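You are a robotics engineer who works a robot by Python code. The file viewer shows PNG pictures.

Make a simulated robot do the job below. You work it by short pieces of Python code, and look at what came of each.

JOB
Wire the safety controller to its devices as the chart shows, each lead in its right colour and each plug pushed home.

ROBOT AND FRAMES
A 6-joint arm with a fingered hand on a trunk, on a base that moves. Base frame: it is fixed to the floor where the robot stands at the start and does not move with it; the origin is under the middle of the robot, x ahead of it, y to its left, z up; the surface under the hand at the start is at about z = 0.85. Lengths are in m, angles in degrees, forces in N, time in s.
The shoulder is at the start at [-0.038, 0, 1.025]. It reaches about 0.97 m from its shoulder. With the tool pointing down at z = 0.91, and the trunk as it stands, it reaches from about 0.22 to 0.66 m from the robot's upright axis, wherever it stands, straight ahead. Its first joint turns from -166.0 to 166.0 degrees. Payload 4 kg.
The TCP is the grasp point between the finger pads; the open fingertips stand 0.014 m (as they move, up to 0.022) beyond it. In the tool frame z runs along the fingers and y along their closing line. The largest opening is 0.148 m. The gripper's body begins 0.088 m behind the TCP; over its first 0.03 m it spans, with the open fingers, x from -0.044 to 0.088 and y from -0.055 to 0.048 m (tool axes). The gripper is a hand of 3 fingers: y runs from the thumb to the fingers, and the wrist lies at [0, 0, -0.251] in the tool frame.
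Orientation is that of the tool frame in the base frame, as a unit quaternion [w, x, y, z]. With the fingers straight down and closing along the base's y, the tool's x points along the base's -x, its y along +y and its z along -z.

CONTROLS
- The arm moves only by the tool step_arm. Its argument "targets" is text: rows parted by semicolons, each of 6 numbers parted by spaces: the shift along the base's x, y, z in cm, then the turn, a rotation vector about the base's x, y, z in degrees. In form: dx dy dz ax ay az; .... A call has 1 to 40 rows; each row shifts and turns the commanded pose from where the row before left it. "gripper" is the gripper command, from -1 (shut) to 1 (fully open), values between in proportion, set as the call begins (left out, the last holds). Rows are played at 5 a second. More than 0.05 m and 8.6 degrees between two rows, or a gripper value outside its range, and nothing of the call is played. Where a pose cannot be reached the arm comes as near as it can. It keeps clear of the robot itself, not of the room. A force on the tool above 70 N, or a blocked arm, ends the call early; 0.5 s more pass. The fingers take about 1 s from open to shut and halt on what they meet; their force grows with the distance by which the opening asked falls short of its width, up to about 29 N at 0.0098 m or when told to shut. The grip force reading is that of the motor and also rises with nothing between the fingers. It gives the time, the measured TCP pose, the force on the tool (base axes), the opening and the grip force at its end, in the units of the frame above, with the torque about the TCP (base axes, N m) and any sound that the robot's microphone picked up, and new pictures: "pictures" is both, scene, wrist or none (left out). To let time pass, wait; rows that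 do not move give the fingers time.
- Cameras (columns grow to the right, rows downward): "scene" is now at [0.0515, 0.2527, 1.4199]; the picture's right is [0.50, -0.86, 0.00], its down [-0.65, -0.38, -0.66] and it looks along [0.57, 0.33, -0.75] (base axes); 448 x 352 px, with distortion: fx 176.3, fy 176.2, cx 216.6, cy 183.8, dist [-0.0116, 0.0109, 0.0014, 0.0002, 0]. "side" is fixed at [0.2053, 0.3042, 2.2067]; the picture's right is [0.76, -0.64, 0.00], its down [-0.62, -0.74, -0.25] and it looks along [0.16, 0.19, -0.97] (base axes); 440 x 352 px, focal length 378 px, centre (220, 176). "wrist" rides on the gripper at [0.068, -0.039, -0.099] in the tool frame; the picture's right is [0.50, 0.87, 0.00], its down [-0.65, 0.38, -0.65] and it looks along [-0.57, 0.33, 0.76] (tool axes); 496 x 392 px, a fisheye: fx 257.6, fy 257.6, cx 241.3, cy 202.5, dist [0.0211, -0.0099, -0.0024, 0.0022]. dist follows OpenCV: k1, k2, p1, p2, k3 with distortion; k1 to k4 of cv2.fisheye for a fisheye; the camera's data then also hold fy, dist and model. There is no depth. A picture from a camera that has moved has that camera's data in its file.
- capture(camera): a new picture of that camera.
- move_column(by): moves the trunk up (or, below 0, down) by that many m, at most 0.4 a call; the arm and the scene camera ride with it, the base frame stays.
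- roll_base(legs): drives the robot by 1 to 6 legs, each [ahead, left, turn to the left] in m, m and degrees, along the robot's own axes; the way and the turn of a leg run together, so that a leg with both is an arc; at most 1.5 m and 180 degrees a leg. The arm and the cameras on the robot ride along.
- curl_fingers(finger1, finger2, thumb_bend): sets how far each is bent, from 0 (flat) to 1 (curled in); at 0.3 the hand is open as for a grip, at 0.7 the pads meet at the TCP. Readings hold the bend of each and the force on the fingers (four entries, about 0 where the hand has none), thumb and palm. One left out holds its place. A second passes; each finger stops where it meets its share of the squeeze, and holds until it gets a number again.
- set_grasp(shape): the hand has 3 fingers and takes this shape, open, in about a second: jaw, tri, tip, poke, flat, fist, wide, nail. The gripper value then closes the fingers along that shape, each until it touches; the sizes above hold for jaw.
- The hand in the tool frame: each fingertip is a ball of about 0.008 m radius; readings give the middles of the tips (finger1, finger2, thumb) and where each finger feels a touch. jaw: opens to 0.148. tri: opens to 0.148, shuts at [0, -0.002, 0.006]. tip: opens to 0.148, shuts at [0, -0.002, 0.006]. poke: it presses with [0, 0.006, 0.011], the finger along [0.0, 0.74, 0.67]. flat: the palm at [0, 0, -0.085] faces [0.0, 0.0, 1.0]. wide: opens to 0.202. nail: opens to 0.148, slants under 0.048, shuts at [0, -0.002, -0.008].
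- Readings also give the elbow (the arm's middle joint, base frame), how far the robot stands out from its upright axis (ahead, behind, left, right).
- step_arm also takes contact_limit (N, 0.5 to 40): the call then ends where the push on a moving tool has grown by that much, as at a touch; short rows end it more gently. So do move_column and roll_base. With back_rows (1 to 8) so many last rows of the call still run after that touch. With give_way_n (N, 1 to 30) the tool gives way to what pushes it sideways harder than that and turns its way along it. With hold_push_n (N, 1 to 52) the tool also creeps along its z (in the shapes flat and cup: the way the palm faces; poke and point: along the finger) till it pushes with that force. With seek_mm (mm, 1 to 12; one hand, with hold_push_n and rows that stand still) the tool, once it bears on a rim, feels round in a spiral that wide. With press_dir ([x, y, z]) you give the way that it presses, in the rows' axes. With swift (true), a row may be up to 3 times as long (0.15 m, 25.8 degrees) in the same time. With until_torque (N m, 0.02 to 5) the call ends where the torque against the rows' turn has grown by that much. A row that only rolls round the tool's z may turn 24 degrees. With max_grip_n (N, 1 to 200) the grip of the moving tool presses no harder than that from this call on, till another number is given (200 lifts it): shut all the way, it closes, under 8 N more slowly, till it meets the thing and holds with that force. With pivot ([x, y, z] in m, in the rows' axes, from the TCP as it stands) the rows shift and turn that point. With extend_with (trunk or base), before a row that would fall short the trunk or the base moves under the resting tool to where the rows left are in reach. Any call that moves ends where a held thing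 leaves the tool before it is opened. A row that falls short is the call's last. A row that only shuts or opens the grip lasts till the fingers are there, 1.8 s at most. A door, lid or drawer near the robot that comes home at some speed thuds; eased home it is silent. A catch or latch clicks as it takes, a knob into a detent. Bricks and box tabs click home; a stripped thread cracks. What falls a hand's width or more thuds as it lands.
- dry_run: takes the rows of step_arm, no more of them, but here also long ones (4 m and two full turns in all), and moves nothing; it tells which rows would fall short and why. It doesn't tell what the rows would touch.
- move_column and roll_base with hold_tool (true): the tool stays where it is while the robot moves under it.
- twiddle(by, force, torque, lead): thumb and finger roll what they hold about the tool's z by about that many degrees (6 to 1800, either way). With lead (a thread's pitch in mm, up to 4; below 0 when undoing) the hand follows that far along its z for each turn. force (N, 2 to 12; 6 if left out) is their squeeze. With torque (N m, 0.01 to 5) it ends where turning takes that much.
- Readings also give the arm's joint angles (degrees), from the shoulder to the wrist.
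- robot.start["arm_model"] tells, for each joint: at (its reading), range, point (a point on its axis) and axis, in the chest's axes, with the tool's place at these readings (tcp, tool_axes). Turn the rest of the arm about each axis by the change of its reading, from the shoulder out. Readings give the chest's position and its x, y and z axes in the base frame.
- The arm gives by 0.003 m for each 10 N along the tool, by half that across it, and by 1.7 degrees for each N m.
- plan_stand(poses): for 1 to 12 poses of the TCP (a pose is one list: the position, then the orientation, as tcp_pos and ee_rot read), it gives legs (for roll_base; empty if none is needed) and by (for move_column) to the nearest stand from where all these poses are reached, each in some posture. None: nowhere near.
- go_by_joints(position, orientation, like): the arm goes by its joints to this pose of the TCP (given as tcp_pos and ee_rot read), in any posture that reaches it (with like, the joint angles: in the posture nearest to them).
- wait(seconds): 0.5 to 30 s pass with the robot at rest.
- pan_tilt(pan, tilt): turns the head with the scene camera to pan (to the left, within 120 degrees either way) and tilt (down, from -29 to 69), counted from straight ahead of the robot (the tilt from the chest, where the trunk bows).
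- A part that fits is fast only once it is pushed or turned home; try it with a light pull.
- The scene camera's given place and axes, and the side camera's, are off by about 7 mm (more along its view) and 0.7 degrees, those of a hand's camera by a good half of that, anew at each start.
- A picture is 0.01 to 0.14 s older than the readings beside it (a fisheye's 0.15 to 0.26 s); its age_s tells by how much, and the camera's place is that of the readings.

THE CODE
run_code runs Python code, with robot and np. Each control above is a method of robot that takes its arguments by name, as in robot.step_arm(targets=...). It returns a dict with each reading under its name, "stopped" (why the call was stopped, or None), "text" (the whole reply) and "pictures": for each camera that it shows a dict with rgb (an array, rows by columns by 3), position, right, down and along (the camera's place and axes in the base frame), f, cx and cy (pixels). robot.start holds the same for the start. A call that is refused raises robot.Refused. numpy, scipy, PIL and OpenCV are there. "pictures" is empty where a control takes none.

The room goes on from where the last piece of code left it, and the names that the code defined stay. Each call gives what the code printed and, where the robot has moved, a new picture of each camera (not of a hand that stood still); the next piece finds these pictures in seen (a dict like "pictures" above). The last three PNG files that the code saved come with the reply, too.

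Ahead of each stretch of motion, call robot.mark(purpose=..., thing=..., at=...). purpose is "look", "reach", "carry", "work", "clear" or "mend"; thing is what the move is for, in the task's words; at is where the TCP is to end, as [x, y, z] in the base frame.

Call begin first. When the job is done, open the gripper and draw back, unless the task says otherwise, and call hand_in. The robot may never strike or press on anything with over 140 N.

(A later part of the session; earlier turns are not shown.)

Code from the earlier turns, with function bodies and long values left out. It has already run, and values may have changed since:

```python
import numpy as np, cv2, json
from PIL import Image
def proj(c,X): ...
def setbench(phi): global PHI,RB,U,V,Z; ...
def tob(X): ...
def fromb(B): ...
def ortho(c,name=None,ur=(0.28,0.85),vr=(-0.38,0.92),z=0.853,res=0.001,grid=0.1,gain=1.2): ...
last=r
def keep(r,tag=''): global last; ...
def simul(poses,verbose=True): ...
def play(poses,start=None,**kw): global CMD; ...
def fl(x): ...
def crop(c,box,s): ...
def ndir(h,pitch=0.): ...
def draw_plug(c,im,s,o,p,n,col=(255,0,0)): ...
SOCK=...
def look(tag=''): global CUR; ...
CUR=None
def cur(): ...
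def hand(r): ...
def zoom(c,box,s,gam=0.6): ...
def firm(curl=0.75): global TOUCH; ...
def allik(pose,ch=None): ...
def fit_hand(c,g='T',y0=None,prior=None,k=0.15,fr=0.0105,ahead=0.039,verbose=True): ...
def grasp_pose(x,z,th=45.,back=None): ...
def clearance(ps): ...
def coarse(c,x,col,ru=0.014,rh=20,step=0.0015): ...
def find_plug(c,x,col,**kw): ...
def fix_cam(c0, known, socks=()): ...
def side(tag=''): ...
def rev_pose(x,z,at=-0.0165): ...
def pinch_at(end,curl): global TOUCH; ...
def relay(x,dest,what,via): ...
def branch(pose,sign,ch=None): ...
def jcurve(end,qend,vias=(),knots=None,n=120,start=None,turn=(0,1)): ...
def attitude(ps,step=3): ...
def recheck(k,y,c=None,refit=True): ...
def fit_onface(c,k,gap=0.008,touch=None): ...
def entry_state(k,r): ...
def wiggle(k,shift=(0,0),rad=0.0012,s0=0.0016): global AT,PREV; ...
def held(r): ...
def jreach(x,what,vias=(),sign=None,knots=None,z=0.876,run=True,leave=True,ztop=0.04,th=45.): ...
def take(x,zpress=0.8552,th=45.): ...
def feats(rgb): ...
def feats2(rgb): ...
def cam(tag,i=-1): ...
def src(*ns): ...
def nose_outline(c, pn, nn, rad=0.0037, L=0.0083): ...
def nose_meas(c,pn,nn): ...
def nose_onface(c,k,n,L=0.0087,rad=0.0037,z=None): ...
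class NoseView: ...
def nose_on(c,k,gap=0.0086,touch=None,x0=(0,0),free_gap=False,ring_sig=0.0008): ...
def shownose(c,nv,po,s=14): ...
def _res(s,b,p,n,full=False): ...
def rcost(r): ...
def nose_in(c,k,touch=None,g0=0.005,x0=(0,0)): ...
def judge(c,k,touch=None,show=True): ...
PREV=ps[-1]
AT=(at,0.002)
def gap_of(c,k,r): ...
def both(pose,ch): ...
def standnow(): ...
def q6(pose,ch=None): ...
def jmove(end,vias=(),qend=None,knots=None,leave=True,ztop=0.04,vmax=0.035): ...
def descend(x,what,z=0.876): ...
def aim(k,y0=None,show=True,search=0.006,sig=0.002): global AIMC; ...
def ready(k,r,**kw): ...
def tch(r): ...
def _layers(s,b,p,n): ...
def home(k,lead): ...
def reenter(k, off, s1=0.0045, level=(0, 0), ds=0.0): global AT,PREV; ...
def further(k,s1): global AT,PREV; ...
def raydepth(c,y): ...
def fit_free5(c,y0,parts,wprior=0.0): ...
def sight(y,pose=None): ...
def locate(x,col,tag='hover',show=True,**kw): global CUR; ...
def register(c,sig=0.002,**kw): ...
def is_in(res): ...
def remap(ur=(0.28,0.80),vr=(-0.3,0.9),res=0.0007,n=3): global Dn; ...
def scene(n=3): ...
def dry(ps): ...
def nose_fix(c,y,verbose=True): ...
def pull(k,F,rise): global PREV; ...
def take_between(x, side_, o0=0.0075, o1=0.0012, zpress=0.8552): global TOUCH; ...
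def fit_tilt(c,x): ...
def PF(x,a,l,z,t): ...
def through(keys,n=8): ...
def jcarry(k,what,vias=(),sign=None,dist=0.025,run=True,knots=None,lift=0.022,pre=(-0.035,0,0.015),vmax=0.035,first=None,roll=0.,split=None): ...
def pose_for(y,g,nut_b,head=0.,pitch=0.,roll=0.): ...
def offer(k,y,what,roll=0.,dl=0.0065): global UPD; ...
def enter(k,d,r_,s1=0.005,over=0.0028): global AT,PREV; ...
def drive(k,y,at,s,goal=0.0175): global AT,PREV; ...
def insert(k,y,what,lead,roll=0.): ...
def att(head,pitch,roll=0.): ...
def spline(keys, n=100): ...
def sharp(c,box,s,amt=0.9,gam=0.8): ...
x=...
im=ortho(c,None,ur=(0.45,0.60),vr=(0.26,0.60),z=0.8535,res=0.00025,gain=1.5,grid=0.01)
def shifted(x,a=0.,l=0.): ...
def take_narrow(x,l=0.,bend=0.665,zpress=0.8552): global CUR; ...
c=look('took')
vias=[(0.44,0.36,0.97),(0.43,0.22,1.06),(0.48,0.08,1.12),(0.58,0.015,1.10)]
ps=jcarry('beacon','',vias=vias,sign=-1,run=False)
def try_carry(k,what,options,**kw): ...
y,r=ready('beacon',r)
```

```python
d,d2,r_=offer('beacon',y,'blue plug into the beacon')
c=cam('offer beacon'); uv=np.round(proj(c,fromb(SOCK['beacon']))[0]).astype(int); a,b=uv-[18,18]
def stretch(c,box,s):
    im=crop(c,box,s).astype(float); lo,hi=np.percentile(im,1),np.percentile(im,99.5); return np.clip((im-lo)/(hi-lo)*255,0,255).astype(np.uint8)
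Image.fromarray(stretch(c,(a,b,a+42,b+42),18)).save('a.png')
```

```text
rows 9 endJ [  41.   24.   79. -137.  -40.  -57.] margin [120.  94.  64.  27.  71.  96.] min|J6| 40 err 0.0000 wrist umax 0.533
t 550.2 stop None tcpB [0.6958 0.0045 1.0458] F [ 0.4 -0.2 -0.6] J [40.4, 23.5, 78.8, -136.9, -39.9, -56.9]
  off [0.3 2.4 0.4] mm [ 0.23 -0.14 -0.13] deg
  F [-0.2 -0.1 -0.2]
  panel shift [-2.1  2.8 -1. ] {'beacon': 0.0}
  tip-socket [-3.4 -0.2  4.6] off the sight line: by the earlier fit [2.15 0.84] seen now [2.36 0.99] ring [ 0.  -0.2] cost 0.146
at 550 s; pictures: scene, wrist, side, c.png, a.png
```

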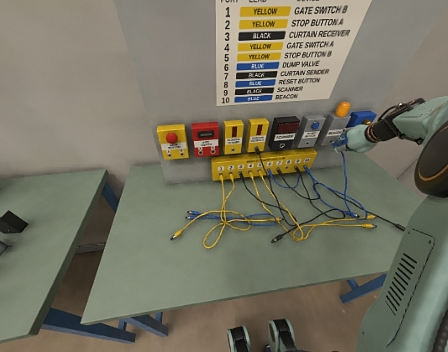

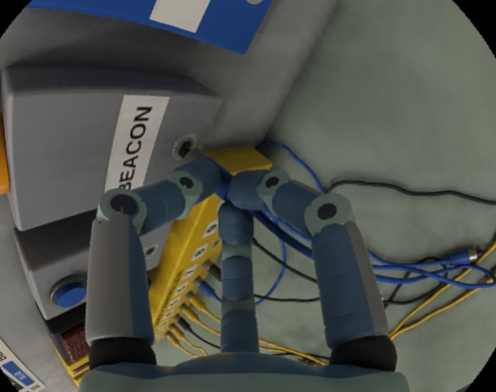

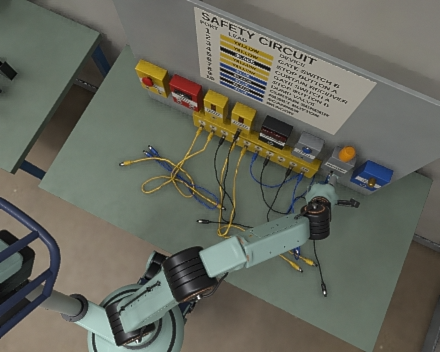

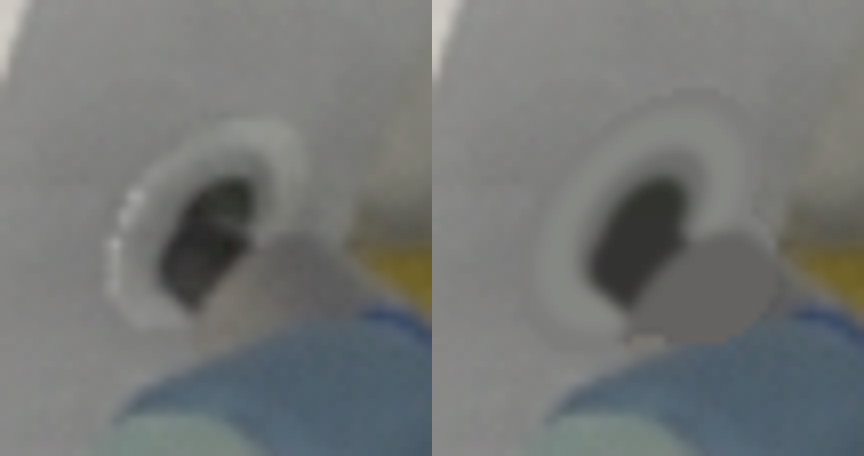

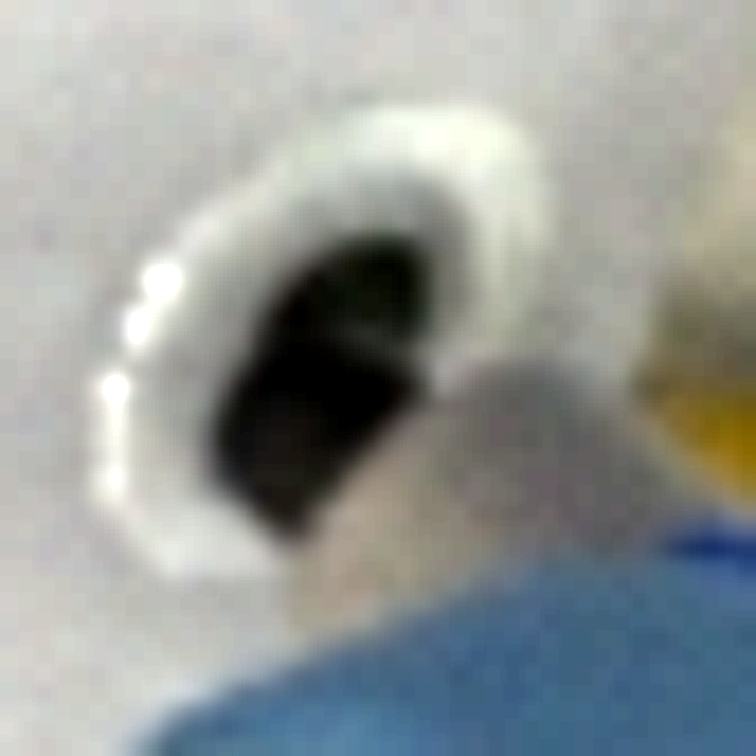

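```python
res=enter('beacon',0.4*d+0.6*d2,r_)
if is_in(res): home('beacon','bB')
```

```text
t 552.5 stop None tcpB [0.7019 0.003  1.0434] F [-6.5 -0.5 -0.2] J [39.9, 24.7, 77.3, -137.6, -39.8, -55.9]
  off [-2.7 -2.2  0.7] mm [ 0.07  0.18 -0.06] deg
  force [-6.4 -0.6 -0.8] [12.4, 10.1]
  on rim: ring [ 0.5 -0.4] nose off [-1.24  0.08] cost 0.294 | in hole: gap 6.7 cost 0.236
t 554.0 stop None tcpB [0.7101 0.0018 1.0455] F [-19.9  -1.5  -0.9] J [39.4, 25.8, 74.6, -139.8, -40.8, -53.2]
  off [-7.1 -3.4 -0.3] mm [ 0.03  0.57 -0.13] deg
  push 19.9 N None [16.8, 11.5, 0.0, 0.0, 0.0, 0.0]
  NO SNAP
  panel shift [-2.2  2.8 -1. ] {}
  on rim: ring [ 3. -0.] nose off [-4.61 -3.44] cost 0.249 | in hole: gap 4.4 cost 0.254
  NOT HOME
at 554 s; pictures: scene, wrist, side, a.png
```

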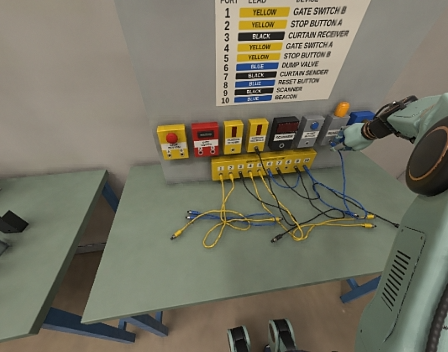

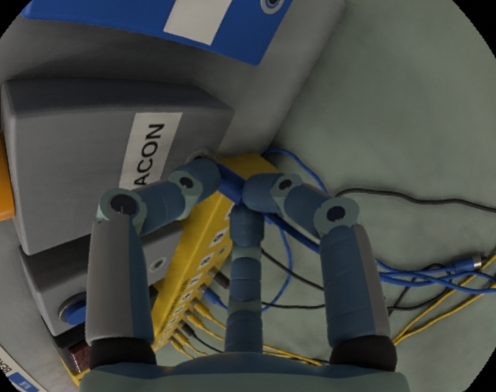

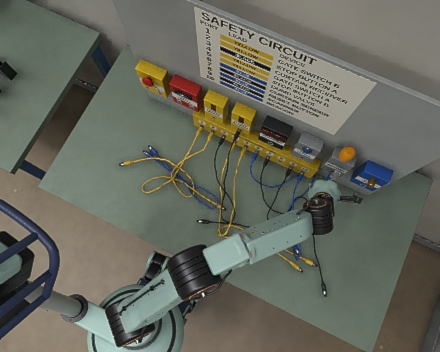

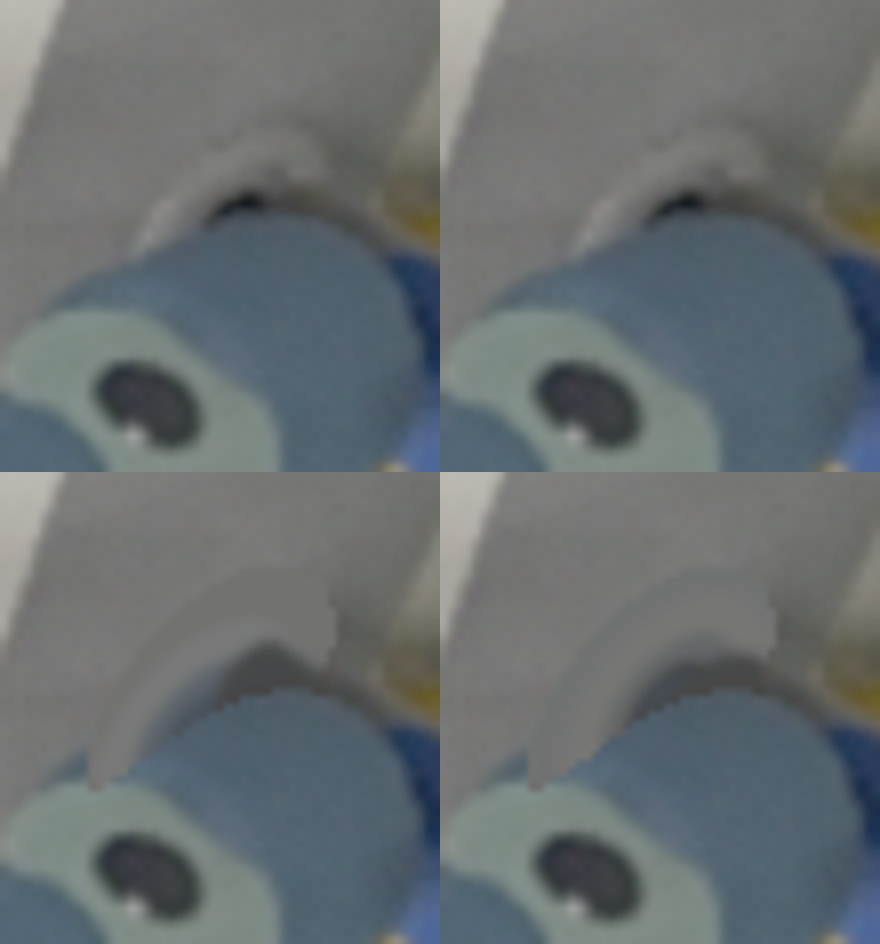

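```python
c=cam('nosnap'); t=c['tcp']+c['R']@tch(last); print('touch - socket',((tob(t)-SOCK['beacon'])*1e3).round(1),'tips',((tob(c['tcp']+c['R']@c['tips'][:2].mean(0))-SOCK['beacon'])*1e3).round(1),tob(last['mean force']))
hand(last)
for tag in('entry','offer beacon'):
    k_=cam(tag); print(tag,((tob(k_['tcp']+k_['R']@k_['tips'][:2].mean(0))-SOCK['beacon'])*1e3).round(1))
box=(170,125,290,245); im=zoom(c,box,6,0.7); draw_plug(c,im,6,box[:2],fromb(SOCK['beacon']+[-0.0044,0,0]),U); Image.fromarray(np.hstack([im,zoom(c,box,6,0.7)])).save('a.png')
```

```text
touch - socket [-43.6  -3.5  -1.9] tips [-45.9  -2.9   1. ] [-19.8396  -1.871   -1.05  ]
open 0.0135 grip 13.7 bend [0.71, 0.68, 0.62] ff [16.8, 11.5, 0.0, 0.0, 0.0, 0.0] tips [[0.0066, 0.0055, 0.0025], [-0.0087, 0.0085, 0.005], [0.0, -0.0214, 0.006]] touch [[0.0038, 0.0049, 0.0083], [-0.0054, 0.0094, 0.0067], None] tq [-0.12, 0.17, -0.02]
entry [-48.7  -0.9   2.5]
offer beacon [-53.8  -0.    7.5]
at 554 s; pictures: a.png
```

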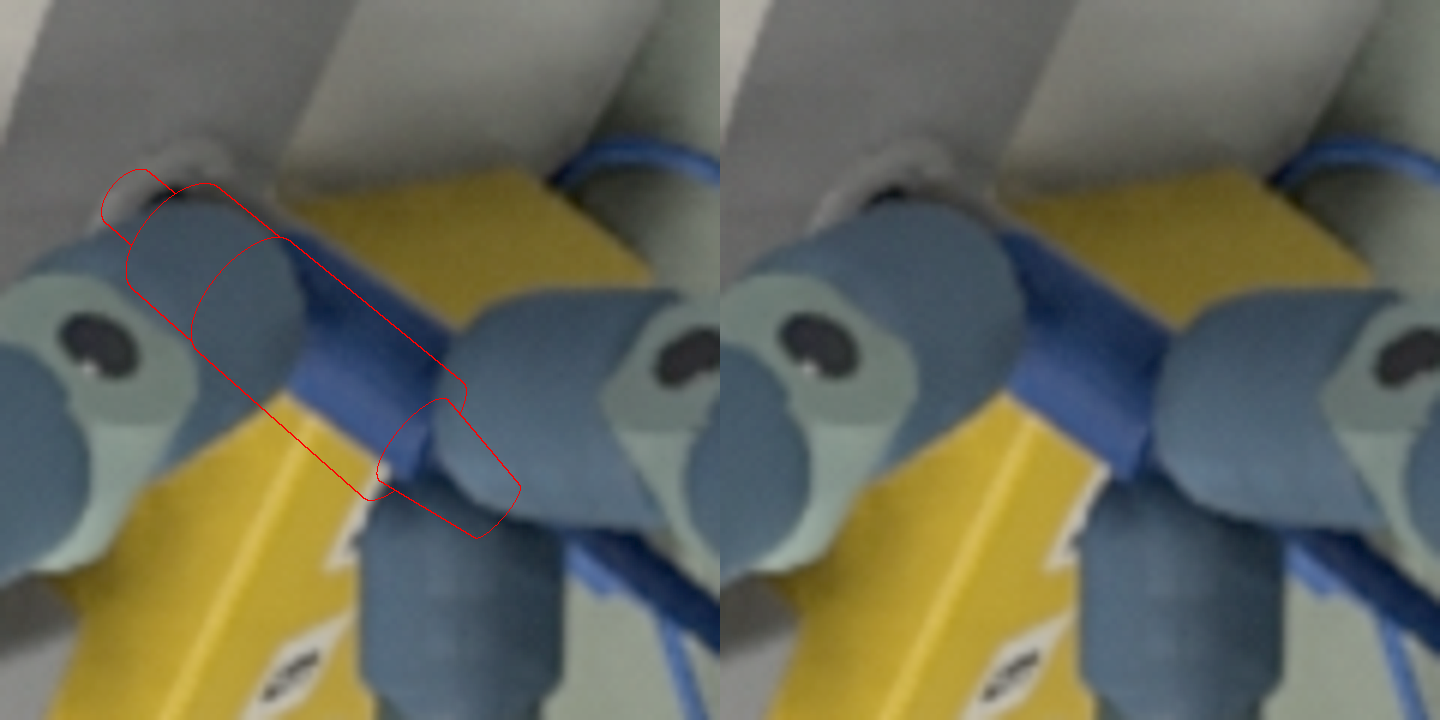

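```python
def realign(k,lead,sh,s0=0.010):
    global PREV,AT
    at0,s=AT; shw=fromb([0,*sh]); at=lambda s_:(at0(s_)[0]+shw,at0(s_)[1]); mid=at0((s+s0)/2)
    ps=[(mid[0]+shw*0.4,mid[1]),at(s0),at(s0)]; r=play(ps,start=PREV); PREV=ps[-1]; AT=(at,s0); print(r.get('heard'))
    return home(k,lead)
robot.mark(purpose="work",thing="blue plug into the beacon",at=fl(AT[0](0.0175)[0]))
ok=realign('beacon','bB',(0.0032,0.0018))
```

```text
t 554.8 stop None tcpB [0.7075 0.0049 1.0456] F [-9.7 -1.4 -1.2] J [39.4, 24.9, 76.3, -138.9, -40.1, -54.3]
  off [-2.2 -3.5 -0.1] mm [-0.04  0.24 -0.21] deg
None
t 555.8 stop None tcpB [0.7103 0.005  1.0471] F [-14.8  -1.4   0.1] J [39.1, 25.6, 74.8, -139.9, -40.6, -52.9]
  off [-6.8 -3.5 -0.5] mm [-0.05  0.48 -0.22] deg
  push 14.8 N snap [17.5, 10.5, 0.0, 0.0, 0.1, 0.0]
t 557.1 stop None tcpB [0.7063 0.006  1.0445] F [ 1.4 -2.  -0.1] J [39.5, 24.5, 77.3, -137.8, -39.5, -55.5]
  off [ 1.8 -2.4  1. ] mm [ 0.05  0.   -0.13] deg
  pull 1.4 N None
  HOME
at 557 s; pictures: scene, wrist, side, a.png
```

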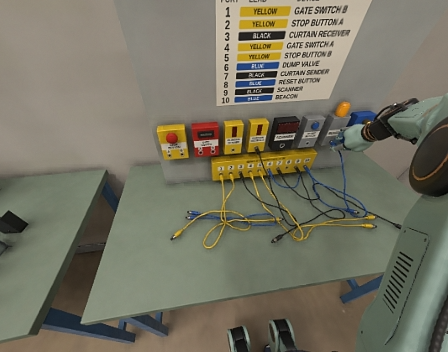

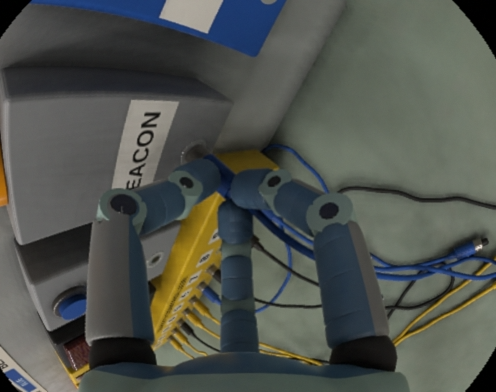

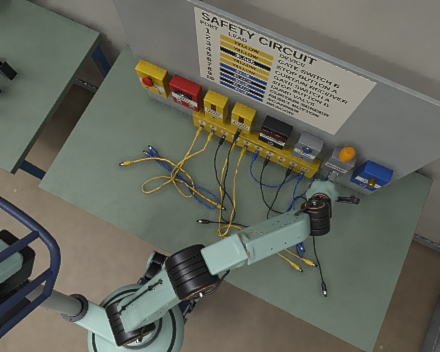

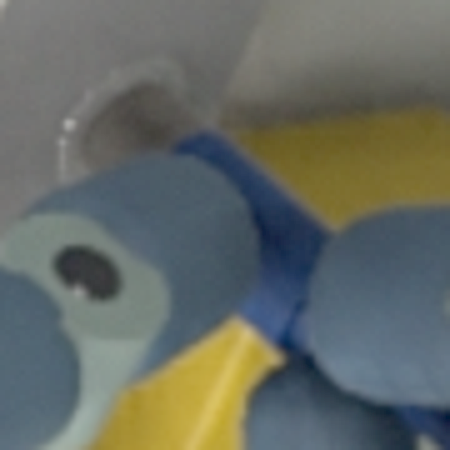

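```python
t=(PREV[0]-U*0.0016,PREV[1]); r=play([t,t,t],start=PREV); PREV=t; print(tob(r['mean force']),r.get('heard'))
c=look('pull beacon'); uv=np.round(proj(c,fromb(SOCK['beacon']))[0]).astype(int); a,b=uv-[24,26]; Image.fromarray(stretch(c,(a,b,a+70,b+70),8)).save('c.png')
remap(); S=scene(4); ortho(S,'b.png',ur=(0.28,0.80),vr=(-0.2,0.8),z=0.855,res=0.0007,gain=1.35);
```

```text
t 557.8 stop None tcpB [0.7057 0.006  1.0442] F [ 2.3 -1.2 -0.3] J [39.6, 24.5, 77.5, -137.5, -39.5, -55.8]
  off [ 2.9 -2.4  0.7] mm [0.09 0.07 0.05] deg
[ 3.5095 -1.3428 -0.1   ] None
at 558 s; pictures: scene, wrist, side, c.png, a.png, b.png
```

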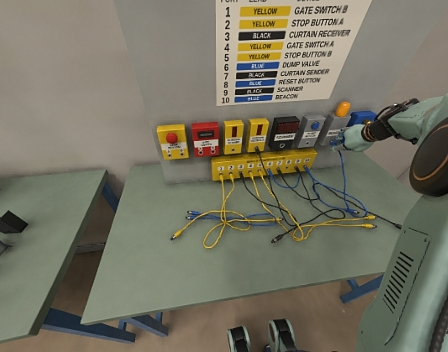

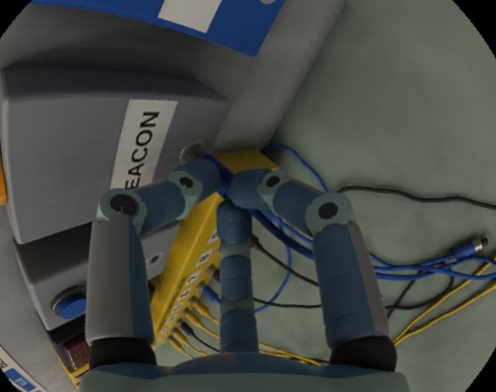

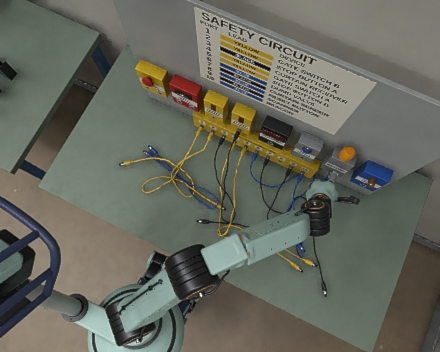

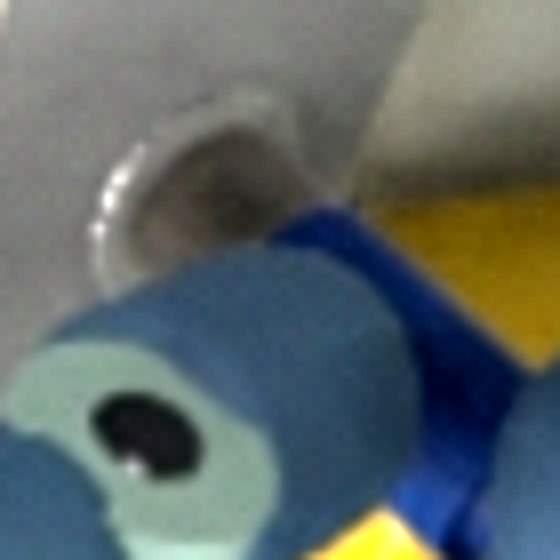

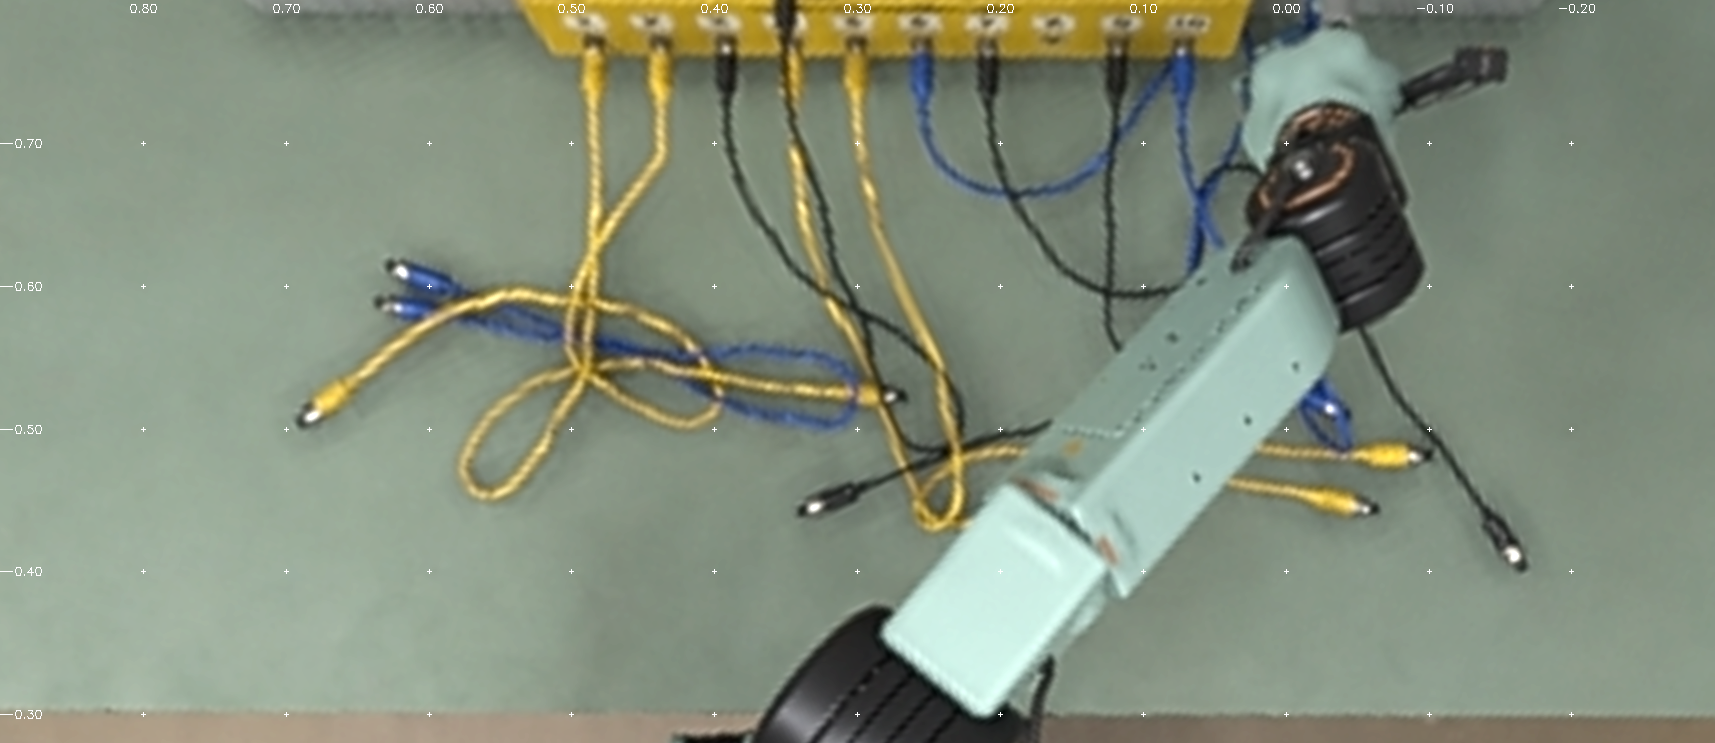

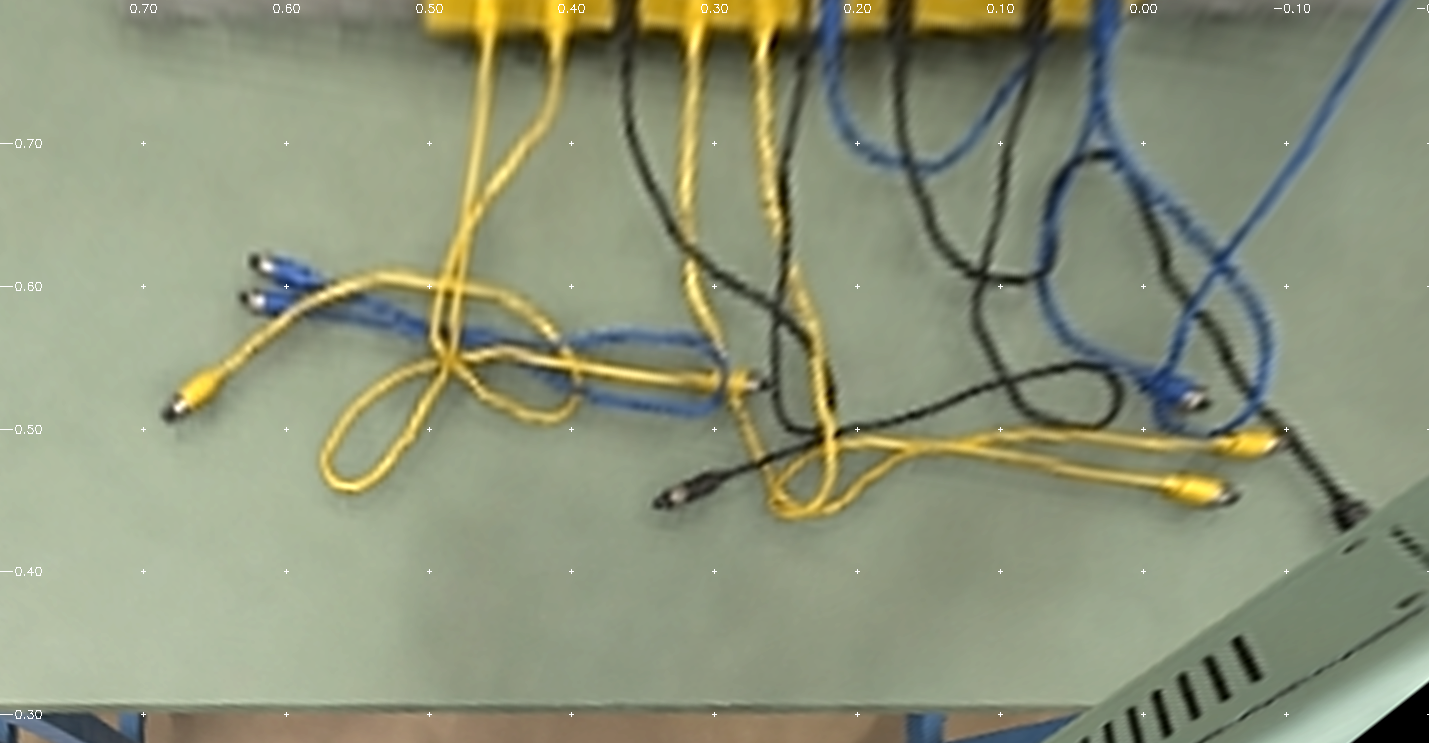

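```python
import inspect
remap()
S=scene(); Image.fromarray(cv2.resize(S['rgb'],None,fx=3,fy=3,interpolation=cv2.INTER_CUBIC)).save('b.png')
ortho(S,'c.png',ur=(0.28,0.80),vr=(-0.1,0.85),z=0.855,res=0.0006,gain=1.2)
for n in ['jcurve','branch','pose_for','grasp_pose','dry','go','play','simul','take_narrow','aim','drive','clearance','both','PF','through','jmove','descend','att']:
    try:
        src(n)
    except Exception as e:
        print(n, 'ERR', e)
print(SOCK)
```

```text
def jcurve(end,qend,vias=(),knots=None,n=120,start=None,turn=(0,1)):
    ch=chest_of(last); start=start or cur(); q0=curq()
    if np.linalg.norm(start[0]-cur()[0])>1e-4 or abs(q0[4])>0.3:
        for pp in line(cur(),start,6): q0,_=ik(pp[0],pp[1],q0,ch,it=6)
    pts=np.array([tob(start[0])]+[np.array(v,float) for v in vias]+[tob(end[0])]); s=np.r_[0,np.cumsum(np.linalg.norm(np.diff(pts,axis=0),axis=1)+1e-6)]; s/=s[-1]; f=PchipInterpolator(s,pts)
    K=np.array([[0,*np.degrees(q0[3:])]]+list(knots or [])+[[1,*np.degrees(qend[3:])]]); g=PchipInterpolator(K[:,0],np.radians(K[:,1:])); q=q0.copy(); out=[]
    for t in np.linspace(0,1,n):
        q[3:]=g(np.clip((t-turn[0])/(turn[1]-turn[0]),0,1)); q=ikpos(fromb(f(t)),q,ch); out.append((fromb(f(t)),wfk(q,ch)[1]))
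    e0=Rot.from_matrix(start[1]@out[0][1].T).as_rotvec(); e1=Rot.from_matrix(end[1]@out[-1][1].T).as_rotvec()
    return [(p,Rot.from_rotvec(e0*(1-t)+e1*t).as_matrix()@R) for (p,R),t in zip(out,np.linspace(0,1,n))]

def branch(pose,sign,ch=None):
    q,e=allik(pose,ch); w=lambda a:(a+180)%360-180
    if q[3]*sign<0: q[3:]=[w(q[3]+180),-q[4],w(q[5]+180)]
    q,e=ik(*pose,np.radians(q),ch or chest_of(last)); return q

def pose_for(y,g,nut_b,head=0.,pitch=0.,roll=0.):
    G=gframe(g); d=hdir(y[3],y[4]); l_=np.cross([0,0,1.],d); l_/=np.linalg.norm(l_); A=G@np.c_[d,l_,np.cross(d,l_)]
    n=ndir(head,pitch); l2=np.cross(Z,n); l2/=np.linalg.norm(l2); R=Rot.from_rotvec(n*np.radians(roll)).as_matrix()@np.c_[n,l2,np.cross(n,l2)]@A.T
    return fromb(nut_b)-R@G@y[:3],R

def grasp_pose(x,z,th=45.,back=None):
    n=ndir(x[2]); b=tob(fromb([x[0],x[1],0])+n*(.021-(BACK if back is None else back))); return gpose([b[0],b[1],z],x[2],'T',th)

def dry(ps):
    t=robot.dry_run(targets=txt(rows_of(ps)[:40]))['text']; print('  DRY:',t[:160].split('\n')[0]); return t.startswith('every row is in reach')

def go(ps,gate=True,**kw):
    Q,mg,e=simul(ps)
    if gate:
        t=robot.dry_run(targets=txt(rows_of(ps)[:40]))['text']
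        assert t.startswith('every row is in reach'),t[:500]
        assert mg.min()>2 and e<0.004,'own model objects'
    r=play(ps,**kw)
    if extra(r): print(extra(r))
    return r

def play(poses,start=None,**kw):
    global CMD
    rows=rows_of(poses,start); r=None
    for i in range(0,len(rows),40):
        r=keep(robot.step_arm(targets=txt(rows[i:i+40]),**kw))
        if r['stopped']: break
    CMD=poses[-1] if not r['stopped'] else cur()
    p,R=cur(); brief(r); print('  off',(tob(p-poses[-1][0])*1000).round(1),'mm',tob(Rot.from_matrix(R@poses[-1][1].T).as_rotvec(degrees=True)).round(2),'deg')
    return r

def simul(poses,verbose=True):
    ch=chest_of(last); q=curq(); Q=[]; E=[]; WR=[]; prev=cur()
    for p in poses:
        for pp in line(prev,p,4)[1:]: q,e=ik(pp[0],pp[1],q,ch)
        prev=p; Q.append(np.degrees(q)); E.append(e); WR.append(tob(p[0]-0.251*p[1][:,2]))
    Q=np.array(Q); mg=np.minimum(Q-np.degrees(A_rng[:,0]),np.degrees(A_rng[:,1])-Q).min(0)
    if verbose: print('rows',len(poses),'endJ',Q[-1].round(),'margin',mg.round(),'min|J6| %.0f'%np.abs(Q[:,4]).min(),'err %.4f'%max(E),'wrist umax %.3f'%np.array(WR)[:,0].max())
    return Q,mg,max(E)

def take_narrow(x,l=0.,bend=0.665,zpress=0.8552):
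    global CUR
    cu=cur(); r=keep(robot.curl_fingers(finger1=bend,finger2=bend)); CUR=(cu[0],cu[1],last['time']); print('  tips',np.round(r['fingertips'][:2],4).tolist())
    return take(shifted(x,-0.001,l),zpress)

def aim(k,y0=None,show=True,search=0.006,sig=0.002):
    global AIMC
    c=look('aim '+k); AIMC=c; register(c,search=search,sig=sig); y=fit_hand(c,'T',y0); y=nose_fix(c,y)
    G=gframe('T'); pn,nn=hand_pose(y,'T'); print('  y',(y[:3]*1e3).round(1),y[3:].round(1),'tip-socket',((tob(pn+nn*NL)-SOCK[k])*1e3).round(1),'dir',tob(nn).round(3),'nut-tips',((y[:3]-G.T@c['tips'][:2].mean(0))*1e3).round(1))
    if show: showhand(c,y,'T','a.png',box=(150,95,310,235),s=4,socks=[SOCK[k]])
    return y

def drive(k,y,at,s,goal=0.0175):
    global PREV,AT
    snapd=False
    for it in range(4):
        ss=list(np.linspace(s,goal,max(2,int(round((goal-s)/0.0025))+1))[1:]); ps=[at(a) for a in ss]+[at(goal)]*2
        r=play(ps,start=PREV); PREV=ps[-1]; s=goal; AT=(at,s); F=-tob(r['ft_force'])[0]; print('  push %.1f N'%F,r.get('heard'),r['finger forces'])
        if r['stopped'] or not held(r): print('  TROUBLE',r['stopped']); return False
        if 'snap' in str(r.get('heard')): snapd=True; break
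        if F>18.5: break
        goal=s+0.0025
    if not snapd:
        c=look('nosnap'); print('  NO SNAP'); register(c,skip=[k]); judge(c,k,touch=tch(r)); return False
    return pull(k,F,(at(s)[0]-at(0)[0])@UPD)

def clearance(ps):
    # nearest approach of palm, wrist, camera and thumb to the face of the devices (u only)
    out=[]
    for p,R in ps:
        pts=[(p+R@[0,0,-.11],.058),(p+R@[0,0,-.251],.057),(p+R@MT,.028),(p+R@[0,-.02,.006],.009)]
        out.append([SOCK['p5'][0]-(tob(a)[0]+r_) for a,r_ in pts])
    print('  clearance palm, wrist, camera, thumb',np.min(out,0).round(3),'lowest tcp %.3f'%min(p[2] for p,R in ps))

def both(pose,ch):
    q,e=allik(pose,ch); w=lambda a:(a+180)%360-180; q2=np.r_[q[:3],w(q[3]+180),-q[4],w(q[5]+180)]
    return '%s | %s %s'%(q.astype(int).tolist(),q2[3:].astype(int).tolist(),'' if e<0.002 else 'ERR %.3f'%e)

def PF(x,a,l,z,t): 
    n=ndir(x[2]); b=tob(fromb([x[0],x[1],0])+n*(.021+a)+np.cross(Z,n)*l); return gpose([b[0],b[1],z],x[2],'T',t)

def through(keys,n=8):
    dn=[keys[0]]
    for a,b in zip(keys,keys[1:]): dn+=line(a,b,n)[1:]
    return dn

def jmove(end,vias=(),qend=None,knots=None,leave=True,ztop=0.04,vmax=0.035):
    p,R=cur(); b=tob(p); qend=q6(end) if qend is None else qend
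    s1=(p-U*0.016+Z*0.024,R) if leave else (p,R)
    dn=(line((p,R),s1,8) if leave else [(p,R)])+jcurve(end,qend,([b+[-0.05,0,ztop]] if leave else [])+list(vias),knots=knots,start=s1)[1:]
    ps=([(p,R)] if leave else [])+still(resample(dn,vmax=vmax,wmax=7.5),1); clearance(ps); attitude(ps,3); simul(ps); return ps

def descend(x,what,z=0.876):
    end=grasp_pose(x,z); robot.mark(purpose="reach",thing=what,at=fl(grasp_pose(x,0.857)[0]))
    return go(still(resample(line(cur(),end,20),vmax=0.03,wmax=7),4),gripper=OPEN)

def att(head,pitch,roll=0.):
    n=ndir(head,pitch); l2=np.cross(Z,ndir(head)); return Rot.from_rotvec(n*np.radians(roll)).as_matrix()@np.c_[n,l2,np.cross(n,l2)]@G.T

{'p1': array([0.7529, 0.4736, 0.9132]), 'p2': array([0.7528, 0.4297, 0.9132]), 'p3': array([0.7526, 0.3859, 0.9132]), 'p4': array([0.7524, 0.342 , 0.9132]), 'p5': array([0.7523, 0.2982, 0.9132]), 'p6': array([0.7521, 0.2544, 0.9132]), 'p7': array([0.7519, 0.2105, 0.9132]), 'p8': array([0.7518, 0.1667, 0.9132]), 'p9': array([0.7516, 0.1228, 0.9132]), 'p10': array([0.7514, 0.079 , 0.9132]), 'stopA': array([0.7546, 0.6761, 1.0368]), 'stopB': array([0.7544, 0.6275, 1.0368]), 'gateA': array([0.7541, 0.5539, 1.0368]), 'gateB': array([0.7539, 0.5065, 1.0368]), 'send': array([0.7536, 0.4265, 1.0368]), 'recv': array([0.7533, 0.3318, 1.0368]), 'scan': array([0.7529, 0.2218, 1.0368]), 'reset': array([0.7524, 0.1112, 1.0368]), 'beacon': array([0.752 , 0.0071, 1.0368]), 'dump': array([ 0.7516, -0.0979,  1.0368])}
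at 558 s; pictures: a.png, b.png, c.png
```

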